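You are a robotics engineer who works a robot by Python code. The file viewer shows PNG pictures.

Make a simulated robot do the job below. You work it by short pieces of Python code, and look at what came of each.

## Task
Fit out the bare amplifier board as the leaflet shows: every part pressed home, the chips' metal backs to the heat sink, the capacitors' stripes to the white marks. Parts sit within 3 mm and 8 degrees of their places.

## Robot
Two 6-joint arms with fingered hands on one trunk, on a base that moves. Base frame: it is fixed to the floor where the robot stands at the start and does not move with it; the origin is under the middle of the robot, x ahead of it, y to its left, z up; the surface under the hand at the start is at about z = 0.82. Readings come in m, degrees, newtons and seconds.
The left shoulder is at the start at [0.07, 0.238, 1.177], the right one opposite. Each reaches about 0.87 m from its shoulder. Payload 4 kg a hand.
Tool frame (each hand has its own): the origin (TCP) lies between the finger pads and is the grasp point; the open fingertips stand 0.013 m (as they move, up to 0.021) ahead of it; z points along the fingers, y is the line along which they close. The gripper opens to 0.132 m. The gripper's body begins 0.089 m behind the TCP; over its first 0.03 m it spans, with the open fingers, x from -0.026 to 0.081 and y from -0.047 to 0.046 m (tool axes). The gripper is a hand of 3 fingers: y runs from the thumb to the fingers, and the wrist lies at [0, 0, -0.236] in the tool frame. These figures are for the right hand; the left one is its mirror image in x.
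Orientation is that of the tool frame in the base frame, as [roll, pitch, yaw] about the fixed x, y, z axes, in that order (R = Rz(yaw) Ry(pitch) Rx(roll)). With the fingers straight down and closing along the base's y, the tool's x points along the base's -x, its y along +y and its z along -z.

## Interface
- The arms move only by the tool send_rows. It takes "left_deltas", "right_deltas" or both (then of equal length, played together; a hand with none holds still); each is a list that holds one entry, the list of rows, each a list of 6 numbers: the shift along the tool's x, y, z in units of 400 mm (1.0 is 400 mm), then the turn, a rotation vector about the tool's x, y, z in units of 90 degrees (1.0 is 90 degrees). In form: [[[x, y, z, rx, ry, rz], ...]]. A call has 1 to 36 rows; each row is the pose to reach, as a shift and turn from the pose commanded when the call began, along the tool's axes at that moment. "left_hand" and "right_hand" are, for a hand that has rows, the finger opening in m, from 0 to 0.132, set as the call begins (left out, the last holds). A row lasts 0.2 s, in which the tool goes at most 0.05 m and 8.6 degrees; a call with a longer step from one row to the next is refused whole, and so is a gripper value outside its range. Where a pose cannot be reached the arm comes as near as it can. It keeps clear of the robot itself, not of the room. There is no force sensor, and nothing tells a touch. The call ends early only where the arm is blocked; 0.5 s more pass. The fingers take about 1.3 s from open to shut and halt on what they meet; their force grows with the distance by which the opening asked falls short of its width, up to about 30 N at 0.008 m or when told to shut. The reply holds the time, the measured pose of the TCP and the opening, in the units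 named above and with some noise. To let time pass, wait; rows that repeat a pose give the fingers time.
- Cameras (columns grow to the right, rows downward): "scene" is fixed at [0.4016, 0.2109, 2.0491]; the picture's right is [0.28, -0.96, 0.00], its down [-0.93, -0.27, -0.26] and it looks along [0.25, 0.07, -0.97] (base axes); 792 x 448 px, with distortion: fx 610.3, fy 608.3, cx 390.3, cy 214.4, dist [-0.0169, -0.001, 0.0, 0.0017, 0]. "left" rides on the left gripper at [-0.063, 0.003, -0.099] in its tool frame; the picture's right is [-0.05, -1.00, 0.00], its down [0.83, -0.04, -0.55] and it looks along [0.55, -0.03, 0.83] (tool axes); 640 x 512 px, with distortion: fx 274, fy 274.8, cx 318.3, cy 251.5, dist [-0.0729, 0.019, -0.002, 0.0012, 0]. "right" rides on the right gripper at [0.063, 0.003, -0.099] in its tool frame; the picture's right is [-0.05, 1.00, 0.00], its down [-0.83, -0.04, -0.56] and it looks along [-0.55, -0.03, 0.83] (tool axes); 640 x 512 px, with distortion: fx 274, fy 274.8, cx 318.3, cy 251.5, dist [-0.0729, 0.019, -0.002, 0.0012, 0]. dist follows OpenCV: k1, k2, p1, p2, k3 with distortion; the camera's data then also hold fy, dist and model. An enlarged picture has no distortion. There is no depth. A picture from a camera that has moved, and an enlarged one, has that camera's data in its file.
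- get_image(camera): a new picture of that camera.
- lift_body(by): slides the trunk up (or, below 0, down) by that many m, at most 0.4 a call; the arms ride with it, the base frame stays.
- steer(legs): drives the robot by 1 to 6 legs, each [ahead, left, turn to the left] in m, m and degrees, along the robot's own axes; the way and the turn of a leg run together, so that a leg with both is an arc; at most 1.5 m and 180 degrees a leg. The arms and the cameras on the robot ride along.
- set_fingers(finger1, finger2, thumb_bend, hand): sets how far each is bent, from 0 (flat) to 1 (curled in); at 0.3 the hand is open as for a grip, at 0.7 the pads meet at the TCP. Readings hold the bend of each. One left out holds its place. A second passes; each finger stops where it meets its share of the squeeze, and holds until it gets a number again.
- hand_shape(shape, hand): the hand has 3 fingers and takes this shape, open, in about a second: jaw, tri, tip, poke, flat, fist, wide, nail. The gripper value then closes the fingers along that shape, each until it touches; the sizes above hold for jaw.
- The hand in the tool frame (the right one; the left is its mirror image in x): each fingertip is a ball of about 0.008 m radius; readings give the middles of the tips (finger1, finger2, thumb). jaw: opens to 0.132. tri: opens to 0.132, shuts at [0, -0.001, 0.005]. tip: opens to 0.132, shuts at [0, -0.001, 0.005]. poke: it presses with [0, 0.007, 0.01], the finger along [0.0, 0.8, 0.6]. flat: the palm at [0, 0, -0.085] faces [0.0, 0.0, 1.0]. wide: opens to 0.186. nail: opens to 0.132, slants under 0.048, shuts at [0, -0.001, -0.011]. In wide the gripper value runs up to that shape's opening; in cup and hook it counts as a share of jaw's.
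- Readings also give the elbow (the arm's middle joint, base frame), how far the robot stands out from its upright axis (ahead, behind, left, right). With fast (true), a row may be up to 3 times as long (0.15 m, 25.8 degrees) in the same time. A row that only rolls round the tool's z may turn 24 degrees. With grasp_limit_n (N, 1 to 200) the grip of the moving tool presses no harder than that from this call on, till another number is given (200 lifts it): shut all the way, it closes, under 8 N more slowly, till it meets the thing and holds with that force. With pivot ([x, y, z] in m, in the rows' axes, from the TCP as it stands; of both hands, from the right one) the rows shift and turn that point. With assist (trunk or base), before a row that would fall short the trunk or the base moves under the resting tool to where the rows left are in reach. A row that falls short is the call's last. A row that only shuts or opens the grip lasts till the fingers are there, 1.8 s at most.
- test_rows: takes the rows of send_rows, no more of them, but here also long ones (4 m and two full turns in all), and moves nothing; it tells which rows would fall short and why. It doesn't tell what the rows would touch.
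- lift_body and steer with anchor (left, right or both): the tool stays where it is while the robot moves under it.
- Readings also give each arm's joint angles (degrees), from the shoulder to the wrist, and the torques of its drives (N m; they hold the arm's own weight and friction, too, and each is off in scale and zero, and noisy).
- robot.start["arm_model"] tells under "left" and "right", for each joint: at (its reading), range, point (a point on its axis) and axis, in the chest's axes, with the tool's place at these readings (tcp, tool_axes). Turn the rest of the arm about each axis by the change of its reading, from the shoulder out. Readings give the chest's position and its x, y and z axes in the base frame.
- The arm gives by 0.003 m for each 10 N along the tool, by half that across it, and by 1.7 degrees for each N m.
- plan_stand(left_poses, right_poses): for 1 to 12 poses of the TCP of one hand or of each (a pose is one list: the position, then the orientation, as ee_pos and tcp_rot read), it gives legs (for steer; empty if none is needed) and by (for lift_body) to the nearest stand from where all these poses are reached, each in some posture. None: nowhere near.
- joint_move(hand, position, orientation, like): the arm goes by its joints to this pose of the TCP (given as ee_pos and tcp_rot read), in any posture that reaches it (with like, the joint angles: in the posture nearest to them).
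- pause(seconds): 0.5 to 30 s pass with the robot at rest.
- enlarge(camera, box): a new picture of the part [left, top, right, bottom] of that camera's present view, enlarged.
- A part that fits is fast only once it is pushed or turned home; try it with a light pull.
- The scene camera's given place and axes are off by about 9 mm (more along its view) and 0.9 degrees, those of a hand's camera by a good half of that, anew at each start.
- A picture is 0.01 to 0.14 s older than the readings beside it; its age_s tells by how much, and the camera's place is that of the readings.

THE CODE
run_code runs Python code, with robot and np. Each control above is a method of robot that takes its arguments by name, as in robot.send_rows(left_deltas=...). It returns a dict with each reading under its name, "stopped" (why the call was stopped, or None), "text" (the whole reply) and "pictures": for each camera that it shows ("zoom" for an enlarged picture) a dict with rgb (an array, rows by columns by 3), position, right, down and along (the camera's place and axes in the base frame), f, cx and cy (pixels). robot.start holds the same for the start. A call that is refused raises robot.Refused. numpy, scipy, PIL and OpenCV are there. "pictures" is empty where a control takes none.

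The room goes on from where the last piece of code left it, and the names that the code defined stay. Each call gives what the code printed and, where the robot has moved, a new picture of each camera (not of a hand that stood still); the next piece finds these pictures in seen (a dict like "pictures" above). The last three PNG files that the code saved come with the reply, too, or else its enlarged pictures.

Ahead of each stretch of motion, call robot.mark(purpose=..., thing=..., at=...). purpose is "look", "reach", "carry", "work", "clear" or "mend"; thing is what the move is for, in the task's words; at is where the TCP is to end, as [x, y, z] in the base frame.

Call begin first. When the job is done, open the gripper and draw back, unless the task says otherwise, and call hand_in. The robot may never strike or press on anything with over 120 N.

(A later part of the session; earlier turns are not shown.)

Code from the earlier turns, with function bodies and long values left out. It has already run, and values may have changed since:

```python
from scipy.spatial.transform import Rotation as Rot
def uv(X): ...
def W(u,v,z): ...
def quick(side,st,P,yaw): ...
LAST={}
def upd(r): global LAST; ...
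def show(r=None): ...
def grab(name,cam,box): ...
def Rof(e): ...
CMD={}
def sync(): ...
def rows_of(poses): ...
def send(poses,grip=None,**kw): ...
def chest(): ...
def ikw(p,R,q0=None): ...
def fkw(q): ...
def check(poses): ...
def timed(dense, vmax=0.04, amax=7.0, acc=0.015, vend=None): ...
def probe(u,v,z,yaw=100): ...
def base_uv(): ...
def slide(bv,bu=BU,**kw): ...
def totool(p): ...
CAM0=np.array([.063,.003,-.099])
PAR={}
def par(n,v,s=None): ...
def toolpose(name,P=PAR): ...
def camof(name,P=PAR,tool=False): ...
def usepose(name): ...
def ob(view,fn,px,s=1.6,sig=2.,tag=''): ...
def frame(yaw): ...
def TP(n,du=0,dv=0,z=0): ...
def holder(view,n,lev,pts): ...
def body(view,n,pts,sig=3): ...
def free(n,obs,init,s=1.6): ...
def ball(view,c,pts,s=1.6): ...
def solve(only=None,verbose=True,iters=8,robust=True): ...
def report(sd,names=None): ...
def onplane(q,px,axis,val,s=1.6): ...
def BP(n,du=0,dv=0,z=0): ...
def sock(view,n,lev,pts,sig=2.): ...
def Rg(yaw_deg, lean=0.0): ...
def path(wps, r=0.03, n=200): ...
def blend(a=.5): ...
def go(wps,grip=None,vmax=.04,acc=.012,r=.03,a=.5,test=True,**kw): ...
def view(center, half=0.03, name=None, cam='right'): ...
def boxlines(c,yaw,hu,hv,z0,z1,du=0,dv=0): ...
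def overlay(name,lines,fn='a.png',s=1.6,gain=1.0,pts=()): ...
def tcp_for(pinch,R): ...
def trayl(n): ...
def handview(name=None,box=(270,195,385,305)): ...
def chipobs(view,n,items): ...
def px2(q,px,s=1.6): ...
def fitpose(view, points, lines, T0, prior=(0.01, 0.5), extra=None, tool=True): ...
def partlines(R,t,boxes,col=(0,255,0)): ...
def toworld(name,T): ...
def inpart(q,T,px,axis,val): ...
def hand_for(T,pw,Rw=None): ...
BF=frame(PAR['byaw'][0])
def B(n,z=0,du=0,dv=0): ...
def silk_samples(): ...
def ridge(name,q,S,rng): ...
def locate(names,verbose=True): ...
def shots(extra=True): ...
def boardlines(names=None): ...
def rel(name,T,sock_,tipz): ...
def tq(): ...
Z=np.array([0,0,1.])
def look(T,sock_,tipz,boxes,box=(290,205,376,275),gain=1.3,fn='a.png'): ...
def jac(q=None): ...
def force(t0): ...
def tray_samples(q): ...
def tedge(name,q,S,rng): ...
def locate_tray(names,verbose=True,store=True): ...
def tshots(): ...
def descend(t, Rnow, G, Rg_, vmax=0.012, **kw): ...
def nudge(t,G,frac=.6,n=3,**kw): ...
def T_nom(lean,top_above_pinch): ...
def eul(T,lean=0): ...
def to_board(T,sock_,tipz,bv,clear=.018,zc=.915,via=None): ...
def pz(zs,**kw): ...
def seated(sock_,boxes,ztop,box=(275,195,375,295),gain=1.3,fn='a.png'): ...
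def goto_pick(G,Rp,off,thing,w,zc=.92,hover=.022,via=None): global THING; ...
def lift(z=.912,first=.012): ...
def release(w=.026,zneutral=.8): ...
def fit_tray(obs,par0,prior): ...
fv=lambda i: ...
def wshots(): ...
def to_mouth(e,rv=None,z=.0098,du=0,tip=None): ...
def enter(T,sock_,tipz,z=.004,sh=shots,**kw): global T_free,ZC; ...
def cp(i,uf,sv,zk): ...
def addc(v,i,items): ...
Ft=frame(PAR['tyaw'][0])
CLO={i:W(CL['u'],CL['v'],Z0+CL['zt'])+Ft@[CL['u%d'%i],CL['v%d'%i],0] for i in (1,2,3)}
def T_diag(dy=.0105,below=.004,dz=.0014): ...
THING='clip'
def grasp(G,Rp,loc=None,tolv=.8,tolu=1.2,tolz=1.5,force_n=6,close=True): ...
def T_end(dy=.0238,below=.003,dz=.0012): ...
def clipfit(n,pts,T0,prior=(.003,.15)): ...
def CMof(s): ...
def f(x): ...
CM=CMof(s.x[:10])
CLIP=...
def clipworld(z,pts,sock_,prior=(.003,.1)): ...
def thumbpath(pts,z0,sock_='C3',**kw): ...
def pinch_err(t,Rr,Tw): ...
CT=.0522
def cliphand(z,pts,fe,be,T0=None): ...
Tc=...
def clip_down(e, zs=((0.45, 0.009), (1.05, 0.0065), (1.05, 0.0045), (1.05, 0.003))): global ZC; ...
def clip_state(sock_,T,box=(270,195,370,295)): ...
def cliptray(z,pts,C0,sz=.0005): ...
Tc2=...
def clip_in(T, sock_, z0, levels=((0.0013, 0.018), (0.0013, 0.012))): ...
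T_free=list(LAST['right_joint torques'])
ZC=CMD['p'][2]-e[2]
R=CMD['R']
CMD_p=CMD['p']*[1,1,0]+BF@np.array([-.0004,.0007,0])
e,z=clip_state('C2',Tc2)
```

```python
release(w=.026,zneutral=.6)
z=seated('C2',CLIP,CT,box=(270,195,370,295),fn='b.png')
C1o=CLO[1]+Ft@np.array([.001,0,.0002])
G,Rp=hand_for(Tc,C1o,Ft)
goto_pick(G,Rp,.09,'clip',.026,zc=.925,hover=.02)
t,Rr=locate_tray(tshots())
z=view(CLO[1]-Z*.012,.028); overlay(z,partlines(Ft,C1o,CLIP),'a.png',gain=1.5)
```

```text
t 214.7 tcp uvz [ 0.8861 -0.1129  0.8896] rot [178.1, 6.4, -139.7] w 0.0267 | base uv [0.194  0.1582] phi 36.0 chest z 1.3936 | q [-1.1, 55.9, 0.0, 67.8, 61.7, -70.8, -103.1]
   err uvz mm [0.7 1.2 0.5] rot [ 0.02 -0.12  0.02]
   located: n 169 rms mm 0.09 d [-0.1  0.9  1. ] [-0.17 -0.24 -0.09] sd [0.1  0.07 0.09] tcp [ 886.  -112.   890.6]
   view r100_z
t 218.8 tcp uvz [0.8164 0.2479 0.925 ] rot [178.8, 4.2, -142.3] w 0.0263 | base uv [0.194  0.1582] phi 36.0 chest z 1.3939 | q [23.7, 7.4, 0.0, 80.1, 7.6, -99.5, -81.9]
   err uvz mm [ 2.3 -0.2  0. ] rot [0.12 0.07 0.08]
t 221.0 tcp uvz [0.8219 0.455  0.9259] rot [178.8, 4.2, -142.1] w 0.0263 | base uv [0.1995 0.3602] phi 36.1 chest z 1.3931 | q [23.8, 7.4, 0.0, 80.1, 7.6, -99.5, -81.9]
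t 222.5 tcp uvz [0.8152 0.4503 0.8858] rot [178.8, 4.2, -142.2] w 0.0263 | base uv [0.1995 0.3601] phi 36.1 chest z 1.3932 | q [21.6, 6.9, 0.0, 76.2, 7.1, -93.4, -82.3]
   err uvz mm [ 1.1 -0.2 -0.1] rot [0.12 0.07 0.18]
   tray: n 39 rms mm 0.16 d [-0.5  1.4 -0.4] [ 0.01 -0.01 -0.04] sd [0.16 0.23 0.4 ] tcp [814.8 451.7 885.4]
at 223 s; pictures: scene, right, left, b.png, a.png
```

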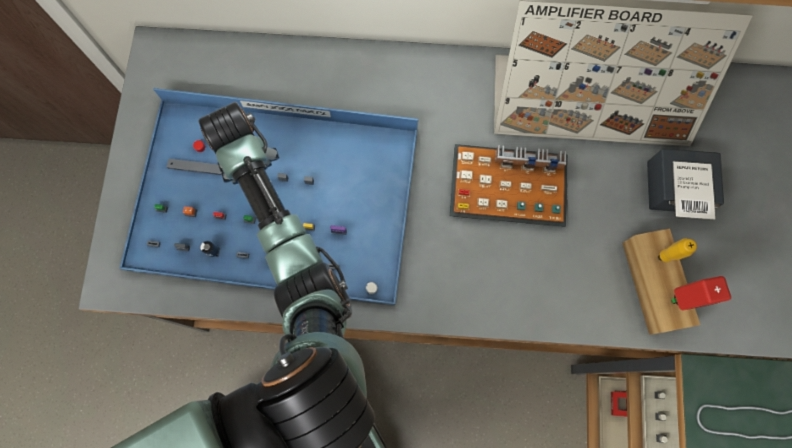

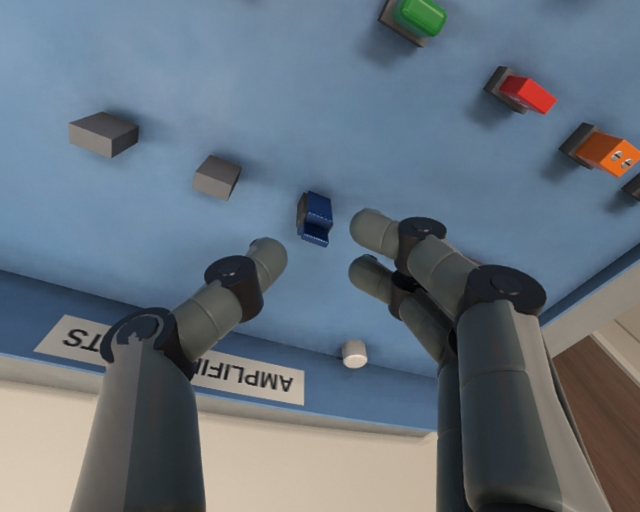

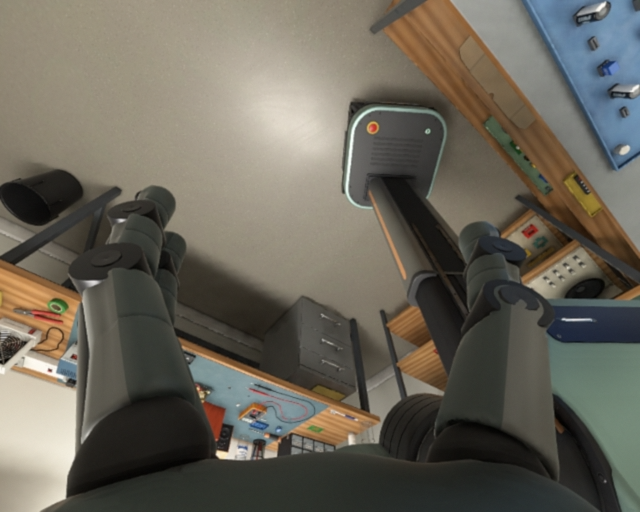

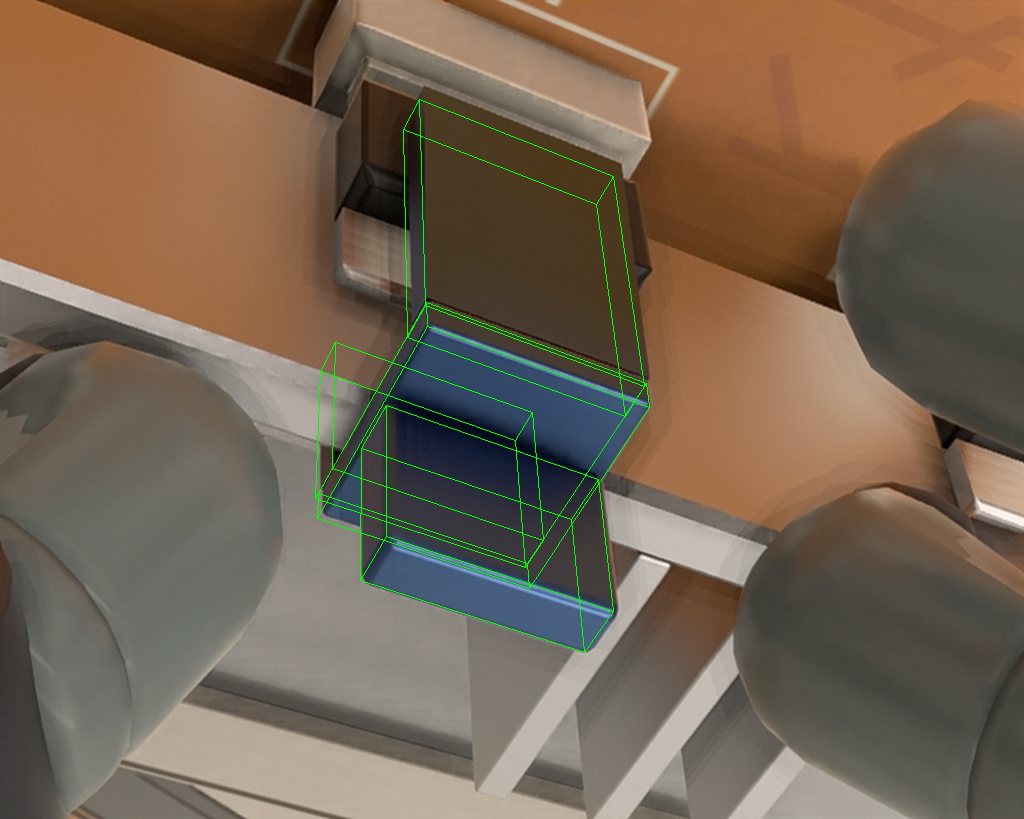

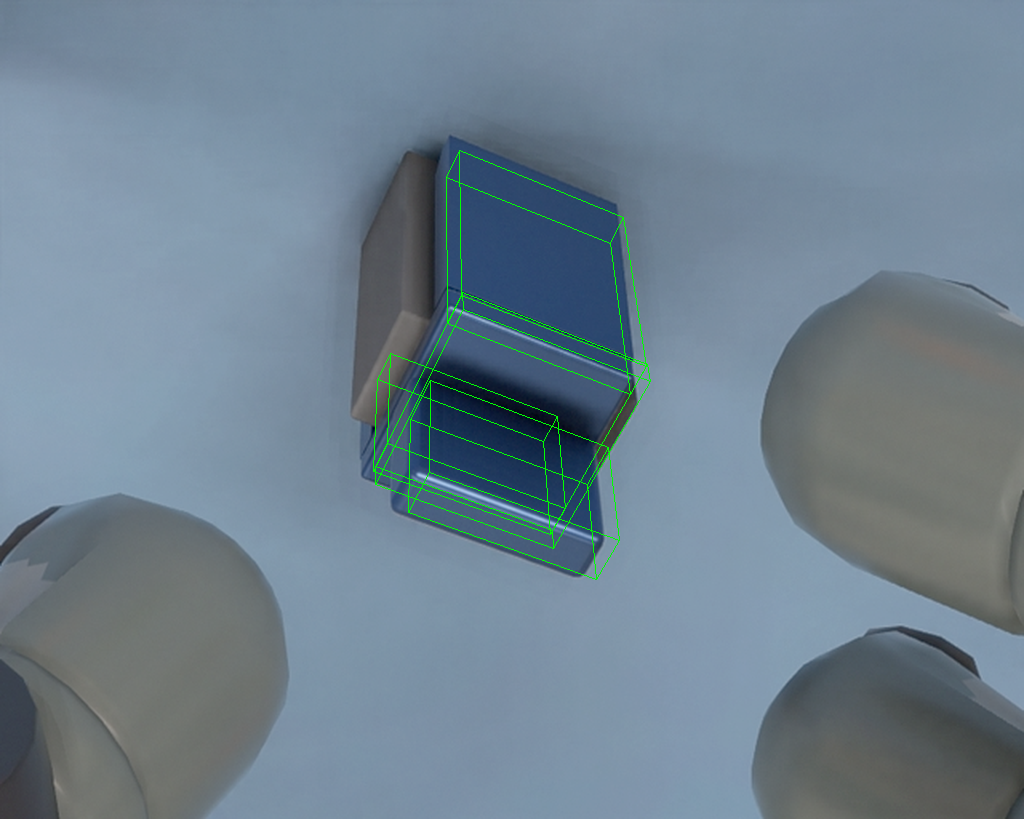

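```python
Tw=cliptray(z,{'t--':(414,472),'t-+':(604,540),'t+-':(390,510),'t++':(582,579),'p--':(445,308),'p-+':(633,377),'p+-':(361,476),'f-':(450,136),'f+':(616,204)},CLO[1])
G,Rp=hand_for(Tc,Tw[1],Ft); t,Rr=toolpose(z); d=G-t; p=CMD['p'].copy(); R=CMD['R']
go([(p+d*[1,1,.35],R),(p+d,R)],vmax=.009,acc=.003,a=0,r=.004,test=False)
names=tshots(); t,Rr=locate_tray(names); print('off',(uv(t-G)*1000).round(1))
z=names[0][:-1]+'z'; grab(z,'right',[270,195,370,295]); overlay(z,partlines(*toworld(z,Tc),CLIP)+partlines(*Tw,CLIP[:2],(255,0,255)),'a.png',gain=1.5)
```

```text
res [-0.7 -0.  -0.9 -0.6  0.8  1.  -1.4 -1.   1.1 -0.7  1.4  0.5  0.3  0.8 -0.4  0.2 -0.2 -0.3  0.5 -0.3  0.1 -0.2  0.8  0.1  0.4]
t mm [717.  603.4 863.6] sd [0.2 0.2 0.4] rot sd [0.3 0.3 0.4]
top rel [ 1.4 -1.1  0.2] rot [-0.1  2.4  0.4]
t 223.9 tcp uvz [0.813  0.4491 0.866 ] rot [178.8, 4.2, -142.2] w 0.0263 | base uv [0.1995 0.3601] phi 36.1 chest z 1.3932 | q [21.2, 6.6, 0.0, 73.2, 6.8, -90.1, -82.6]
   err uvz mm [-0.4 -0.6 -0. ] rot [0.12 0.07 0.18]
   tray: n 29 rms mm 0.09 d [ 0.1  2.6 -0.5] [-0.   -0.01  0.08] sd [0.14 0.25 0.44] tcp [813.  451.7 865.5]
off [-1.4  2.2 -0.4]
at 224 s; pictures: scene, right, a.png
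```

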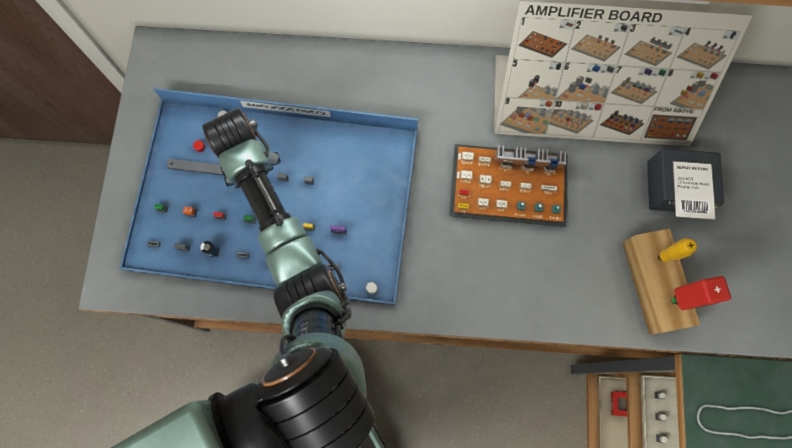

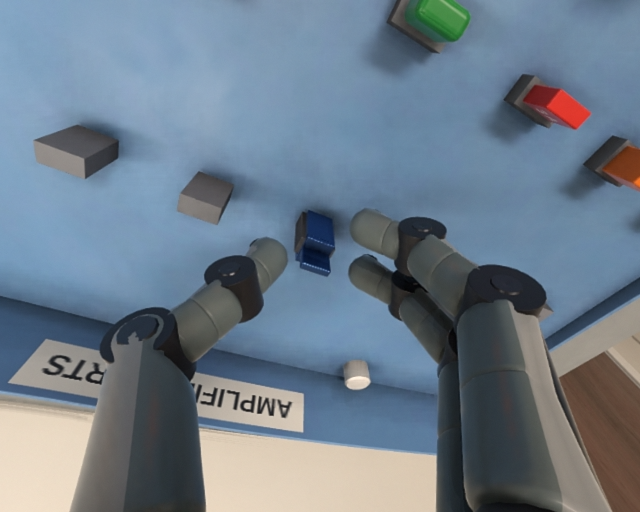

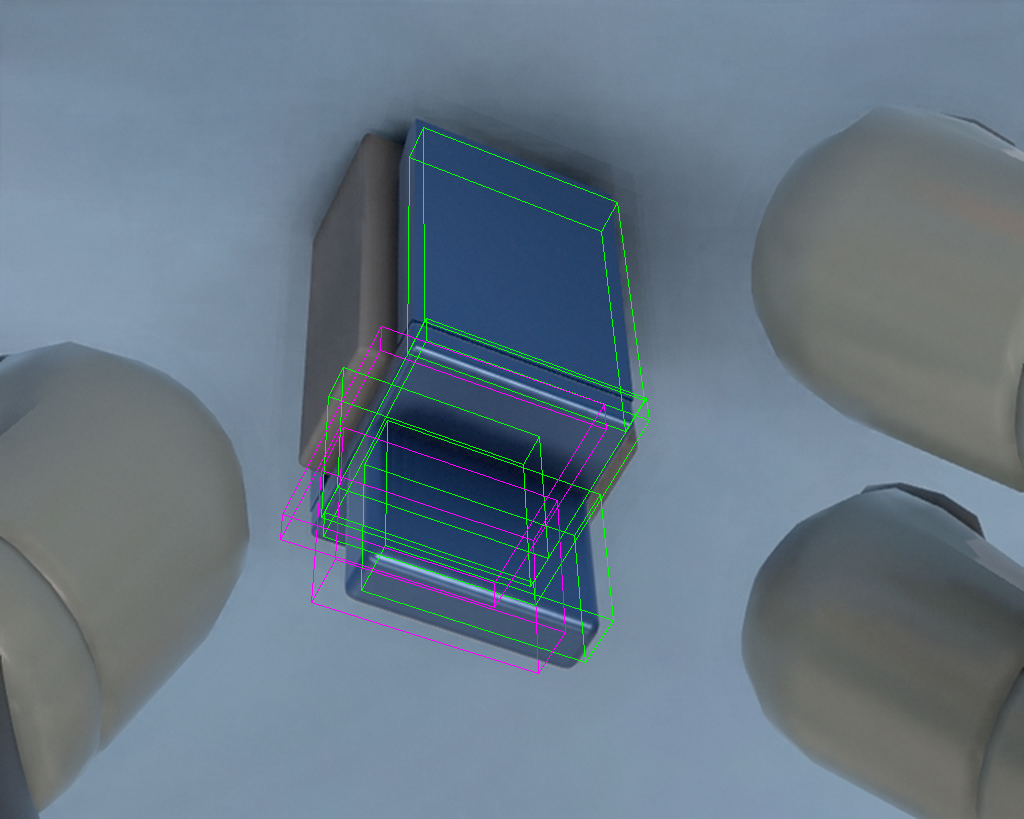

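```python
T_=fitpose(z,[(CM[k],px) for k,px in {'t--':(369,554),'t-+':(599,628),'t+-':(344,596),'t++':(572,670),'p--':(411,346),'p-+':(633,425),'p+-':(311,535),'f-':(416,120),'f+':(613,197)}.items()],[],Tc,prior=(.001,.05))
d=CMD['R']@(T_[1]-Tc[1]); print('clip rel wanted',(uv(d)*1000).round(1))
# keep the height, correct along the picture's ray
o=CAM0+PAR['mt']; rr=CMD['R']@(T_[1]-o); d=d-rr*(d[2]-.0003)/rr[2]; print((uv(d)*1000).round(1))
p=CMD['p'].copy(); send([(p+d*[1,1,0],R)]*2)
z=handview(box=(270,195,370,295)); overlay(z,partlines(*toworld(z,Tc),CLIP),'a.png',gain=1.5)
```

```text
res [ 0.  -0.5 -0.9 -0.7  0.2  0.7 -1.2 -0.6  0.3  0.1  2.1  0.4 -0.   0.9  0.   0.4 -0.5 -0.7  0.  -0.9 -0.5 -0.4  0.6 -0.1]
t mm [-6.7 -2.4  2.3] sd [0.3 0.1 0.4] rot sd [0.2 0.3 0.4]
clip rel wanted [ 0.4 -0.8  0.5]
[ 0.5 -0.7  0.3]
t 224.9 tcp uvz [0.8138 0.4496 0.8663] rot [178.8, 4.2, -142.2] w 0.0263 | base uv [0.1995 0.3601] phi 36.1 chest z 1.3932 | q [21.1, 6.7, 0.0, 73.2, 6.9, -90.0, -82.6]
   err uvz mm [-0.1  0.6  0.3] rot [0.12 0.07 0.18]
at 225 s; pictures: scene, a.png
```

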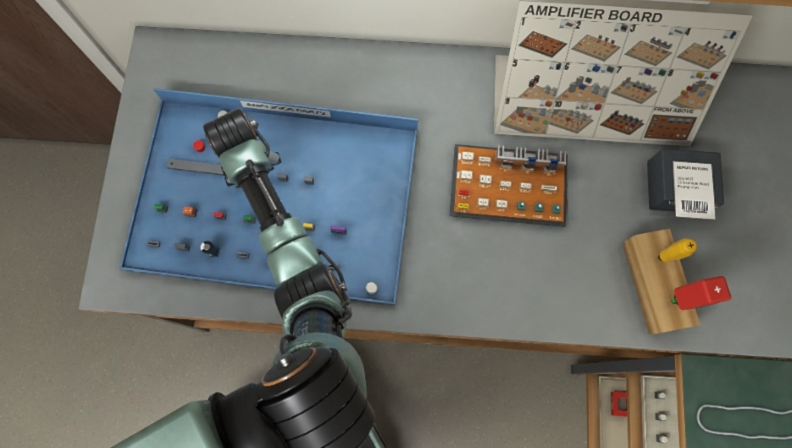

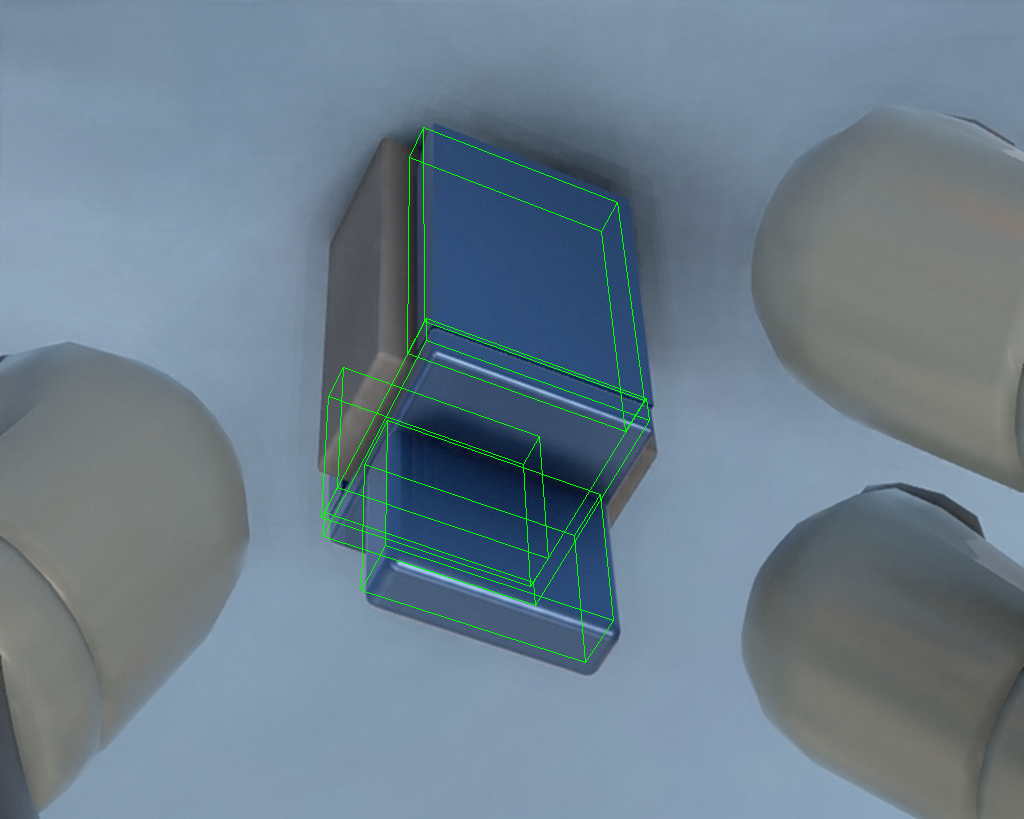

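```python
T_=fitpose(z,[(CM[k],px) for k,px in {'t--':(390,561),'t-+':(622,634),'t+-':(365,602),'t++':(594,677),'p--':(431,352),'p-+':(653,431),'p+-':(329,541),'f-':(434,124),'f+':(630,201)}.items()],[],Tc,prior=(.002,.05))
d=CMD['R']@(T_[1]-Tc[1]); print('clip rel wanted',(uv(d)*1000).round(1)); pinch_err(np.zeros(3),np.eye(3),T_);pinch_err(np.zeros(3),np.eye(3),Tc);pinch_err(np.zeros(3),np.eye(3),Tc2)
names=tshots(); t,Rr=locate_tray(names); print(locate_tray.res)
```

```text
res [ 0.2 -0.7 -1.4 -0.4  0.1  1.1 -1.5 -0.7  0.5 -0.2  2.5  0.1  0.3  1.  -0.4  0.4 -0.3 -0.6  0.   0.1 -0.6 -0.3  0.6 -0.1]
t mm [-6.7 -1.2  1.6] sd [0.3 0.1 0.4] rot sd [0.2 0.3 0.4]
clip rel wanted [-0.2  0.2  1.2]
   tips would meet at (clip frame) thumb [ -1.1 -11.9  -3.3] finger2 [-1.3 14.8 -3.3]
   tips would meet at (clip frame) thumb [ -1.3 -11.7  -2.1] finger2 [-1.7 14.9 -2. ]
   tips would meet at (clip frame) thumb [ -0.1 -12.1  -3.5] finger2 [-1.1 14.5 -2.8]
   tray: n 29 rms mm 0.09 d [-0.3  1.1 -1.4] [-0.01 -0.01  0.08] sd [0.14 0.26 0.46] tcp [813.4 450.6 864.9]
{('g2', 0, 1): (-0.05, 10), ('g2', 1, -1): (0.01, 4), ('g2', 1, 1): (-0.31, 1), ('f3', 0, -1): (-0.07, 2), ('f3', 0, 1): (0.05, 7), ('f3', 1, -1): (0.01, 4), ('f3', 1, 1): (0.28, 1)}
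at 225 s; pictures: 799_zoom.png, 800_zoom.png, 801_zoom.png
```

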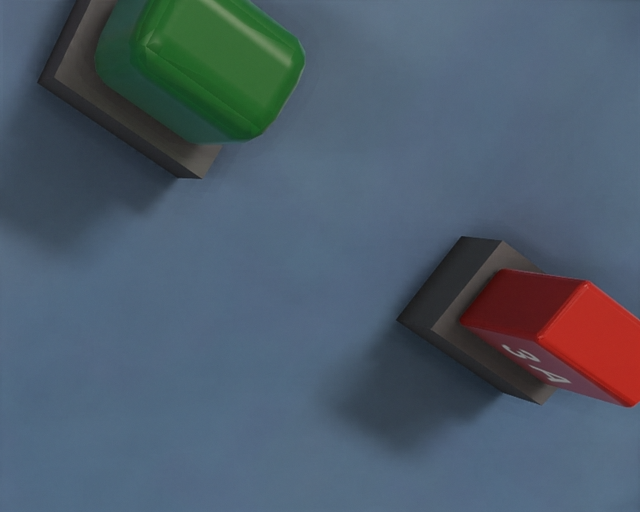

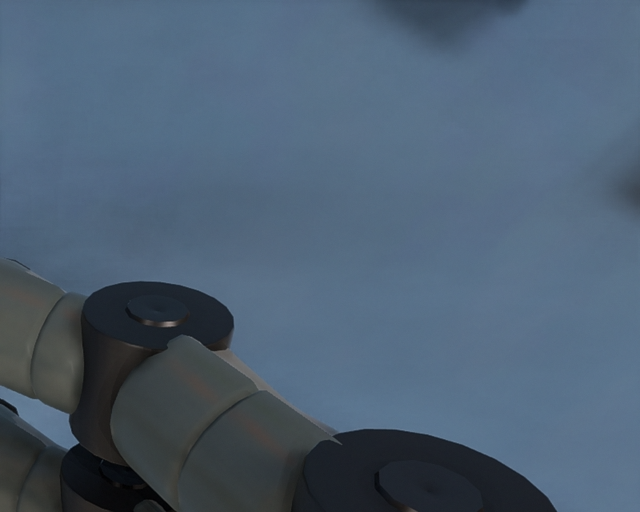

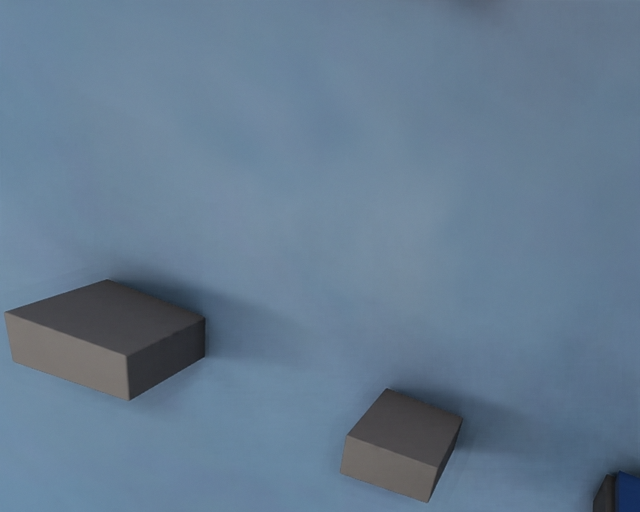

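```python
p=CMD['p'].copy(); send([(p+W(.0005,0,.0008),R)])
upd(robot.set_fingers(finger2=.697,thumb_bend=.688,hand='right')); show(); tq(); print(LAST['right_bend'])
z=handview(box=(270,195,370,295)); overlay(z,partlines(*toworld(z,Tc),CLIP),'a.png',gain=1.5)
```

```text
t 225.3 tcp uvz [0.8138 0.4482 0.867 ] rot [178.8, 4.2, -142.2] w 0.0263 | base uv [0.1995 0.3601] phi 36.1 chest z 1.3932 | q [21.2, 6.7, 0.0, 73.3, 7.0, -90.2, -82.6]
   err uvz mm [-0.5 -0.7  0.2] rot [0.12 0.07 0.18]
t 226.6 tcp uvz [0.8139 0.4481 0.867 ] rot [178.8, 4.2, -142.2] w 0.0217 | base uv [0.1995 0.3601] phi 36.1 chest z 1.3932 | q [21.2, 6.7, 0.0, 73.3, 7.0, -90.2, -82.6]
   torques [11.71, 0.95, -0.31, 5.82, -0.06, -0.02, 0.05] tips [[0.0128, 0.0208, 0.005], [-0.0125, 0.0105, 0.0052], [0.0, -0.0145, 0.0043]]
[0.62, 0.68, 0.67]
at 227 s; pictures: scene, right, a.png
```

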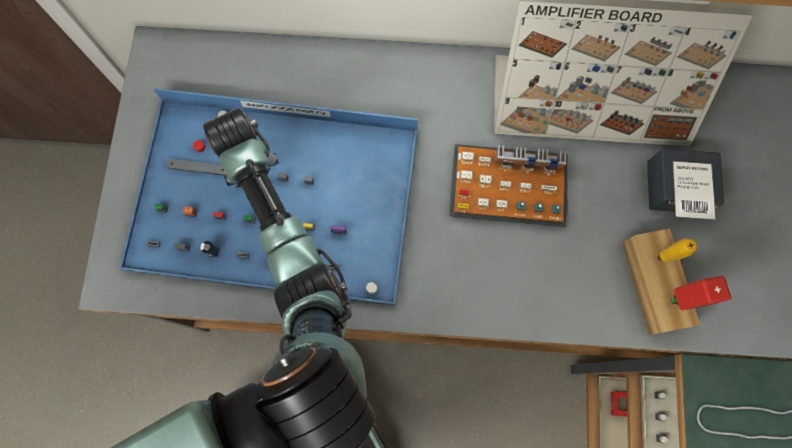

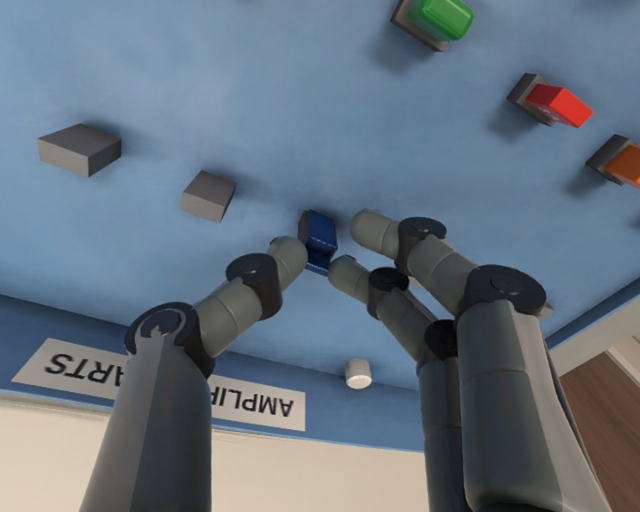

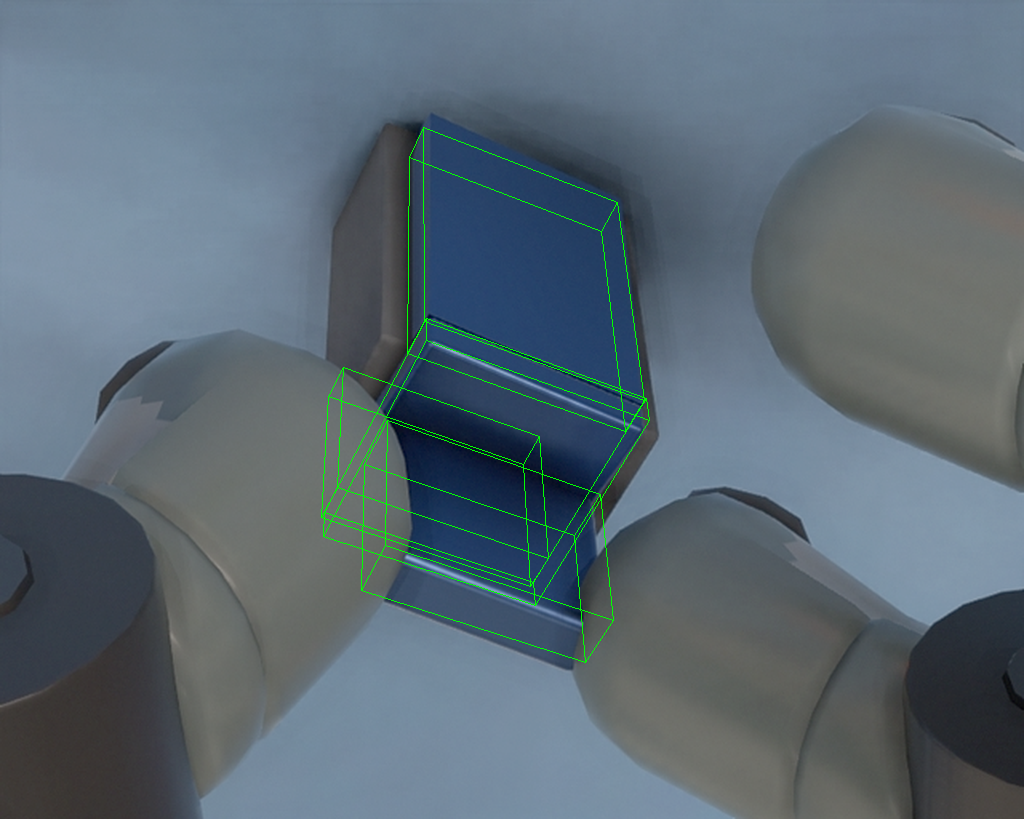

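```python
lift(.93)
w=np.array(LAST['right_fingertips']); 
if w[1][1]-w[2][1]>.021:
    to_board(Tc2,'C1',-.0352,.205,clear=.031,zc=.93)
    e,z=clip_state('C1',Tc2)
```

```text
t 228.5 tcp uvz [0.814  0.4484 0.9294] rot [178.8, 4.2, -142.2] w 0.0203 | base uv [0.1995 0.3601] phi 36.1 chest z 1.3932 | q [22.1, 7.7, 0.0, 83.3, 8.1, -101.1, -81.5]
   err uvz mm [-0.3 -0.6 -0.6] rot [0.12 0.07 0.18]
   torques [11.45, 1.63, -0.35, 5.7, 0.04, -0.09, 0.07] tips [[0.0128, 0.0208, 0.005], [-0.0125, 0.0105, 0.0052], [0.0004, -0.0115, 0.0036]]
t 230.6 tcp uvz [0.8105 0.2912 0.9295] rot [178.8, 4.2, -142.2] w 0.0203 | base uv [0.1976 0.2   ] phi 35.7 chest z 1.3932 | q [22.2, 7.8, 0.0, 83.2, 8.1, -101.0, -81.5]
t 234.8 tcp uvz [ 0.8883 -0.0671  0.913 ] rot [178.6, 6.3, -139.8] w 0.0199 | base uv [0.1976 0.2001] phi 35.7 chest z 1.3937 | q [-4.4, 60.2, 0.0, 71.9, 65.2, -70.8, -99.9]
   err uvz mm [2.5 0.8 1.1] rot [-0.24  0.16 -0.09]
   located: n 202 rms mm 0.12 d [ 0.1  0.3 -0.3] [-0.19 -0.25 -0.15] sd [0.11 0.1  0.08] tcp [888.4 -66.7 912.7]
   top rel home (by the hand) [ 2.6  1.1 22.8] [-0.4 -0.1 -0.2]
   torques [5.95, 13.05, -0.38, 2.44, -0.1, -0.06, 0.1] tips [[0.0128, 0.0208, 0.005], [-0.0125, 0.0105, 0.0052], [0.0004, -0.0115, 0.0036]]
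at 235 s; pictures: scene, right, left, a.png
```

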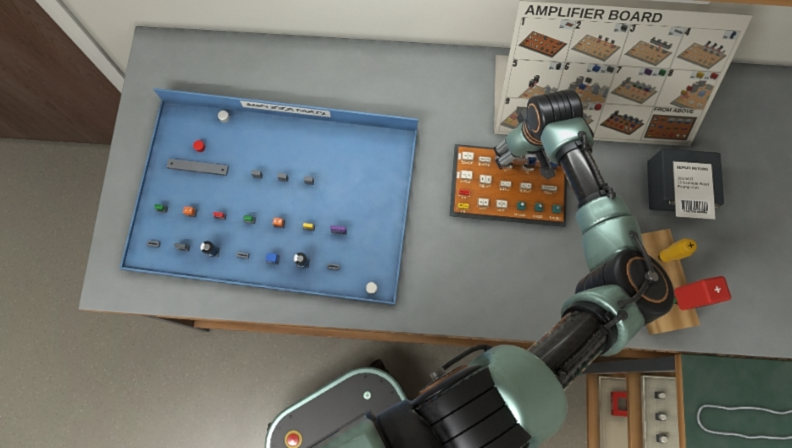

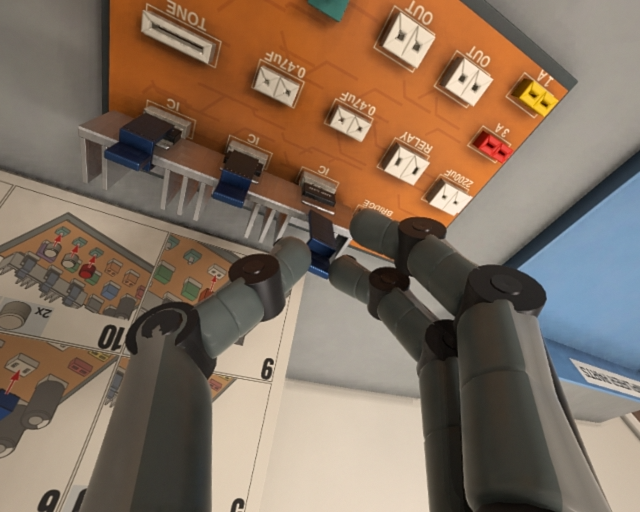

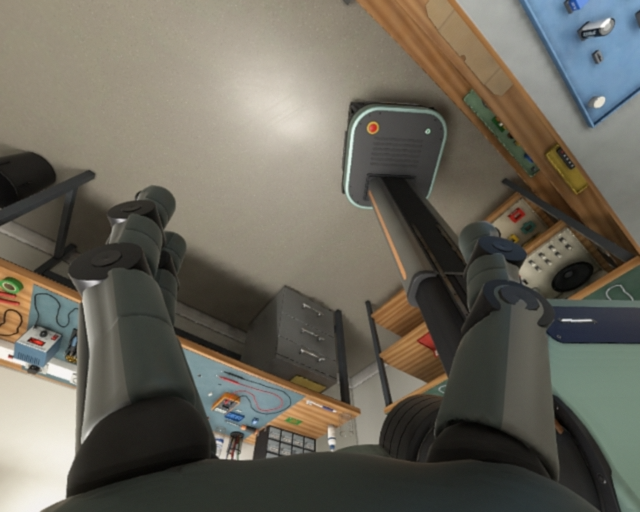

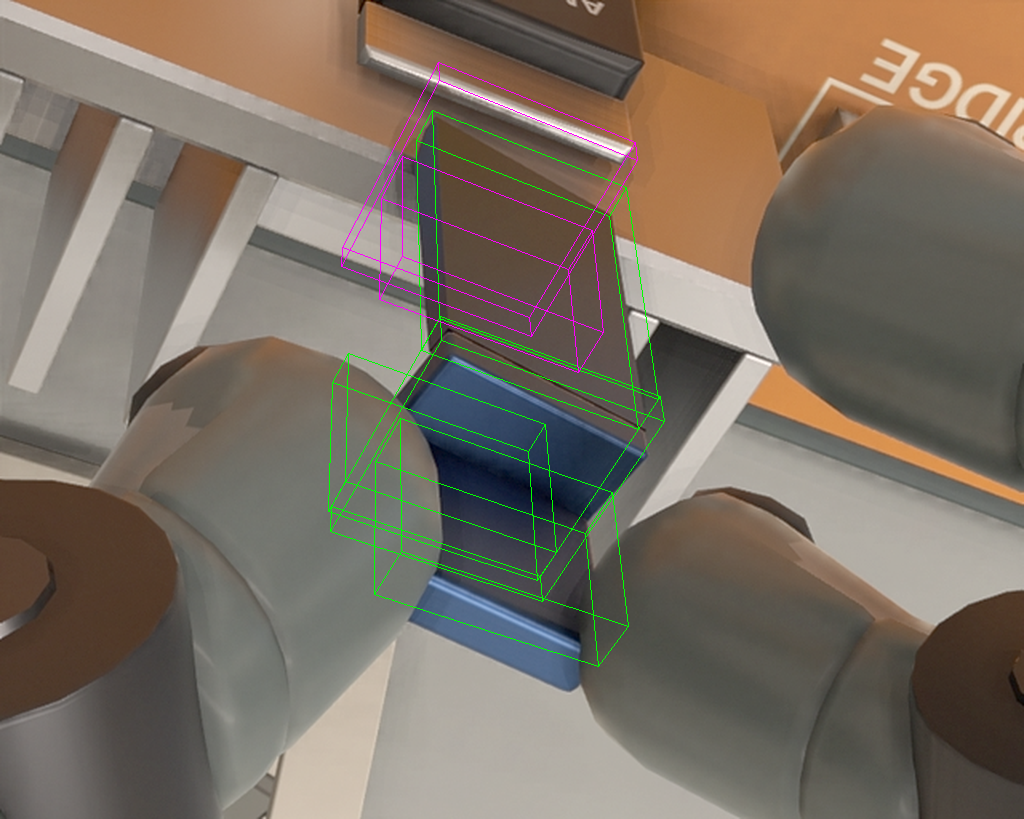

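```python
lines=[(CM['t--'],CM['t-+'],px) for px in [(432,574),(578,640)]]+[(CM['t+-'],CM['t++'],px) for px in [(410,620),(560,688)]]
Tc3=fitpose(z,[(CM[k],px) for k,px in {'p--':(452,356),'p-+':(648,455),'f-':(434,119),'f+':(612,218),'l-':(451,331),'t++':(572,694)}.items()],lines,Tc2,prior=(.0012,.15))
print('tips in clip',[(Tc3[0].T@(np.array(x)-Tc3[1])*1000).round(1) for x in LAST['right_fingertips']])
Rw,pw=toworld(z,Tc3); e=BF.T@(pw-B('C1',CT)); rv=Rot.from_matrix(BF.T@Rw).as_rotvec(); print((e*1000).round(1),np.degrees(rv).round(1))
overlay(z,partlines(Rw,pw,CLIP),'a.png',gain=1.5)
```

```text
res [-0.2 -0.1  2.7  0.9 -0.1  0.6 -0.6 -0.3 -0.5 -0.6 -1.  -1.2 -0.3 -0.3 -0.5  0.4 -1.  -0.7  0.1  0.2  0.1  1. ]
t mm [-7.5 -1.5  1.8] sd [0.3 0.1 0.5] rot sd [0.3 0.3 0.4]
tips in clip [array([-29.4,   5.9,  -4.9]), array([-3.1, 12.9, -2.2]), array([ -0.1, -12.5,  -3.2])]
[ 4.1  0.9 22.8] [-1.5  0.2 -8.5]
at 235 s; pictures: a.png
```

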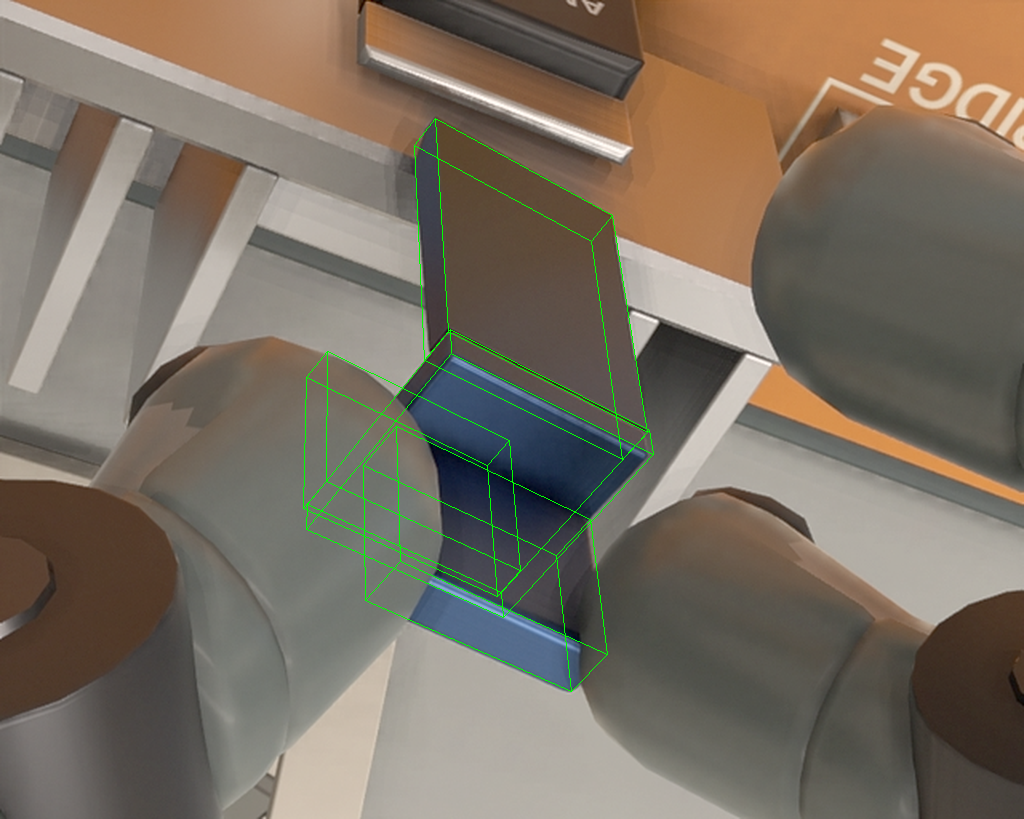

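```python
clip_in(Tc3,'C1',z,levels=((.0015,.018),(.0012,.0105)))
e,z=clip_state('C1',Tc3)
```

```text
t 236.3 tcp uvz [ 0.8847 -0.0693  0.8992] rot [177.0, 7.5, -131.4] w 0.0198 | base uv [0.1976 0.2001] phi 35.7 chest z 1.3937 | q [-4.3, 59.2, 0.0, 68.8, 68.1, -69.2, -112.1]
   err uvz mm [ 1.3  0.6 -0.3] rot [ 0.22  0.18 -0.04]
   located: n 189 rms mm 0.13 d [-0.1  1.   0.3] [-0.31 -0.15 -0.16] sd [0.09 0.08 0.08] tcp [884.6 -68.3 899.5]
   top rel home (by the hand) [-0.2  0.5  9.7] [0.3 0.2 0. ]
   torques [6.01, 13.03, -0.28, 2.04, -0.09, -0.09, 0.02] tips [[0.0128, 0.0208, 0.005], [-0.0125, 0.0105, 0.0052], [0.0004, -0.0115, 0.0036]]
at 236 s; pictures: scene, right, a.png
```

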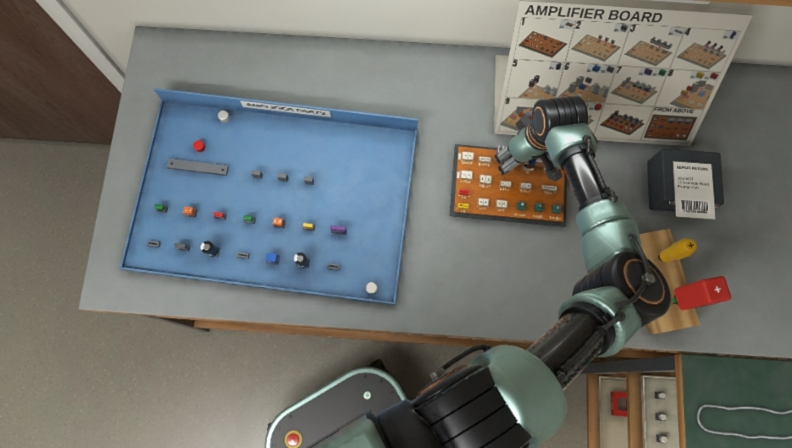

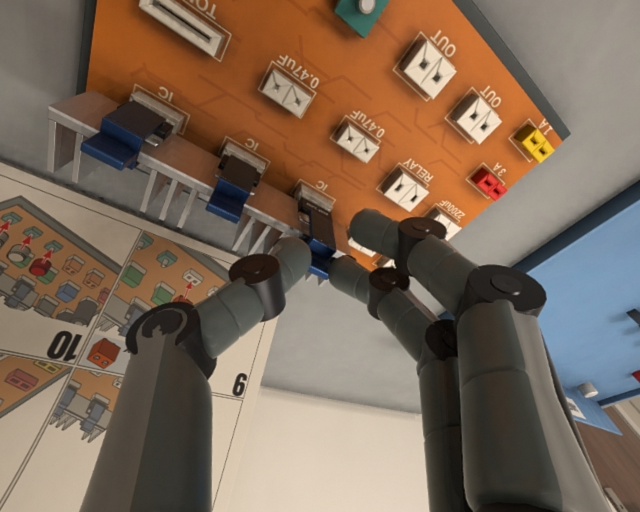

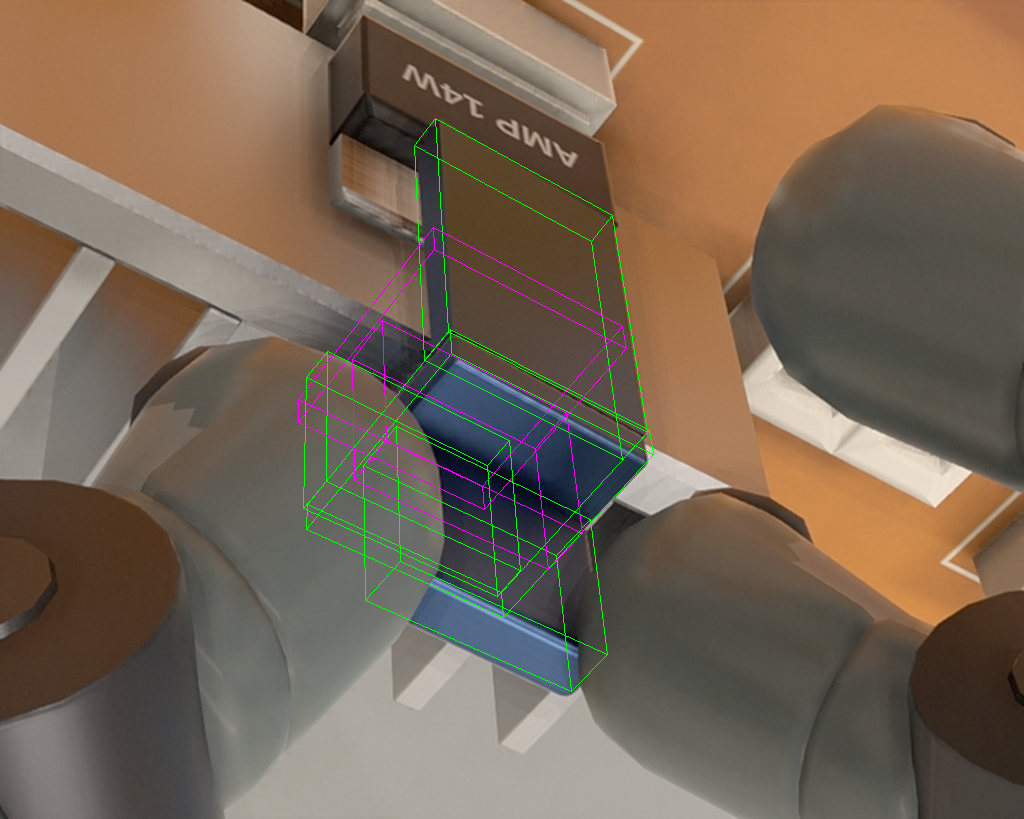

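```python
Tc3=(Tc3[0]@Rot.from_euler('z',-1.5,degrees=True).as_matrix(),Tc3[1])
clip_in(Tc3,'C1',z,levels=((0.,.0075),(-.0001,.003)))
e,z=clip_state('C1',Tc3); T_free=list(LAST['right_joint torques'])
```

```text
t 237.2 tcp uvz [ 0.8874 -0.068   0.893 ] rot [177.5, 7.4, -129.7] w 0.0185 | base uv [0.1976 0.2001] phi 35.7 chest z 1.3937 | q [-2.7, 57.7, 0.0, 67.3, 66.2, -69.7, -114.6]
   err uvz mm [3.8 2.5 0.2] rot [0.08 0.13 0.14]
   located: n 184 rms mm 0.12 d [-0.7 -0.   0.6] [-0.29 -0.09 -0.14] sd [0.07 0.07 0.08] tcp [886.6 -68.  893.6]
   top rel home (by the hand) [1.8 0.9 3.8] [-0.1  0.   0.2]
   torques [5.73, 13.11, -0.4, 2.57, -0.08, -0.06, 0.11] tips [[0.0128, 0.0208, 0.005], [-0.0118, 0.0083, 0.0044], [-0.0006, -0.0097, 0.0027]]
at 237 s; pictures: scene, right, a.png
```

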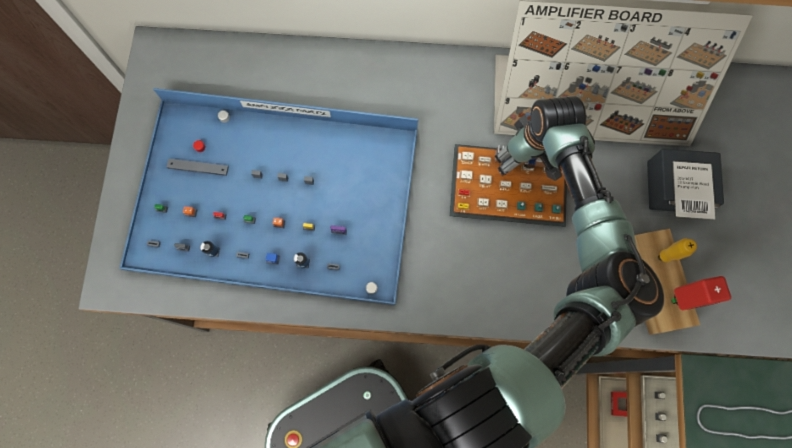

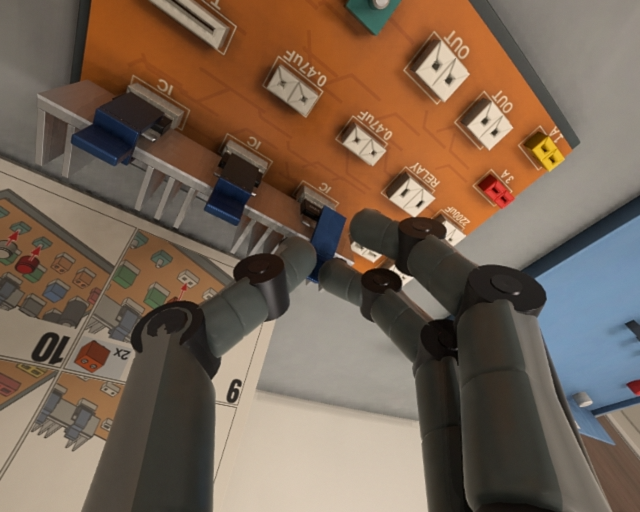

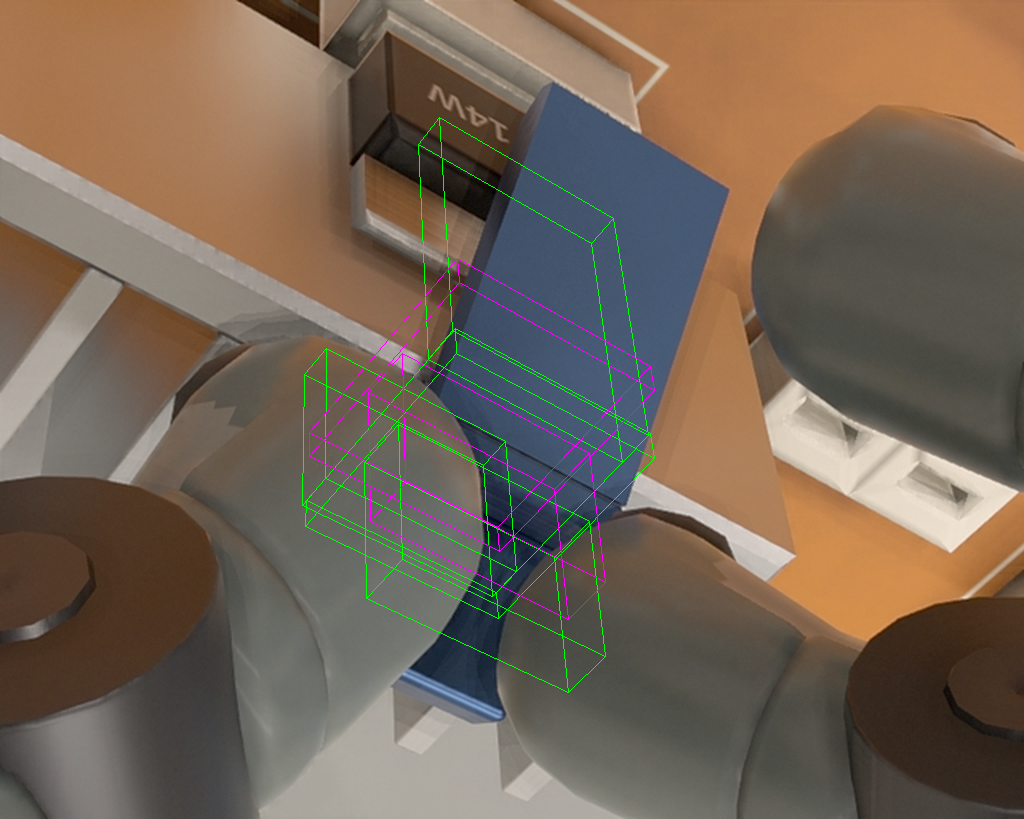

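```python
robot.mark(purpose='mend',thing=THING,at=list(CMD['p']))
upd(robot.set_fingers(finger2=.63,thumb_bend=.645,hand='right')); show(); tq(); print(LAST['right_bend'])
z=seated('C1',CLIP,CT,box=(270,195,370,295))
t,Rr=toolpose(z)
print('tips rel home top',[(BF.T@(t+Rr@np.array(x)-B('C1',CT))*1000).round(1) for x in LAST['right_fingertips']])
```

```text
t 238.1 tcp uvz [ 0.8874 -0.0678  0.8931] rot [177.7, 7.4, -129.7] w 0.0268 | base uv [0.1976 0.2001] phi 35.7 chest z 1.3937 | q [-2.7, 57.7, 0.0, 67.3, 66.1, -69.7, -114.6]
   torques [5.44, 13.66, -0.43, 2.33, -0.02, -0.02, 0.06] tips [[0.0128, 0.0208, 0.005], [-0.0121, 0.0194, 0.0054], [0.0006, -0.0188, 0.004]]
[0.62, 0.64, 0.64]
   located: n 178 rms mm 0.12 d [-0.8 -0.   0.8] [-0.11 -0.08 -0.11] sd [0.09 0.08 0.09] tcp [886.6 -67.8 893.9]
   view r110_z
tips rel home top [array([-27.8,   6.2,  -0.9]), array([-7.7, 20.6,  1.9]), array([  6.5, -17.1,   0.2])]
at 238 s; pictures: scene, right, a.png
```

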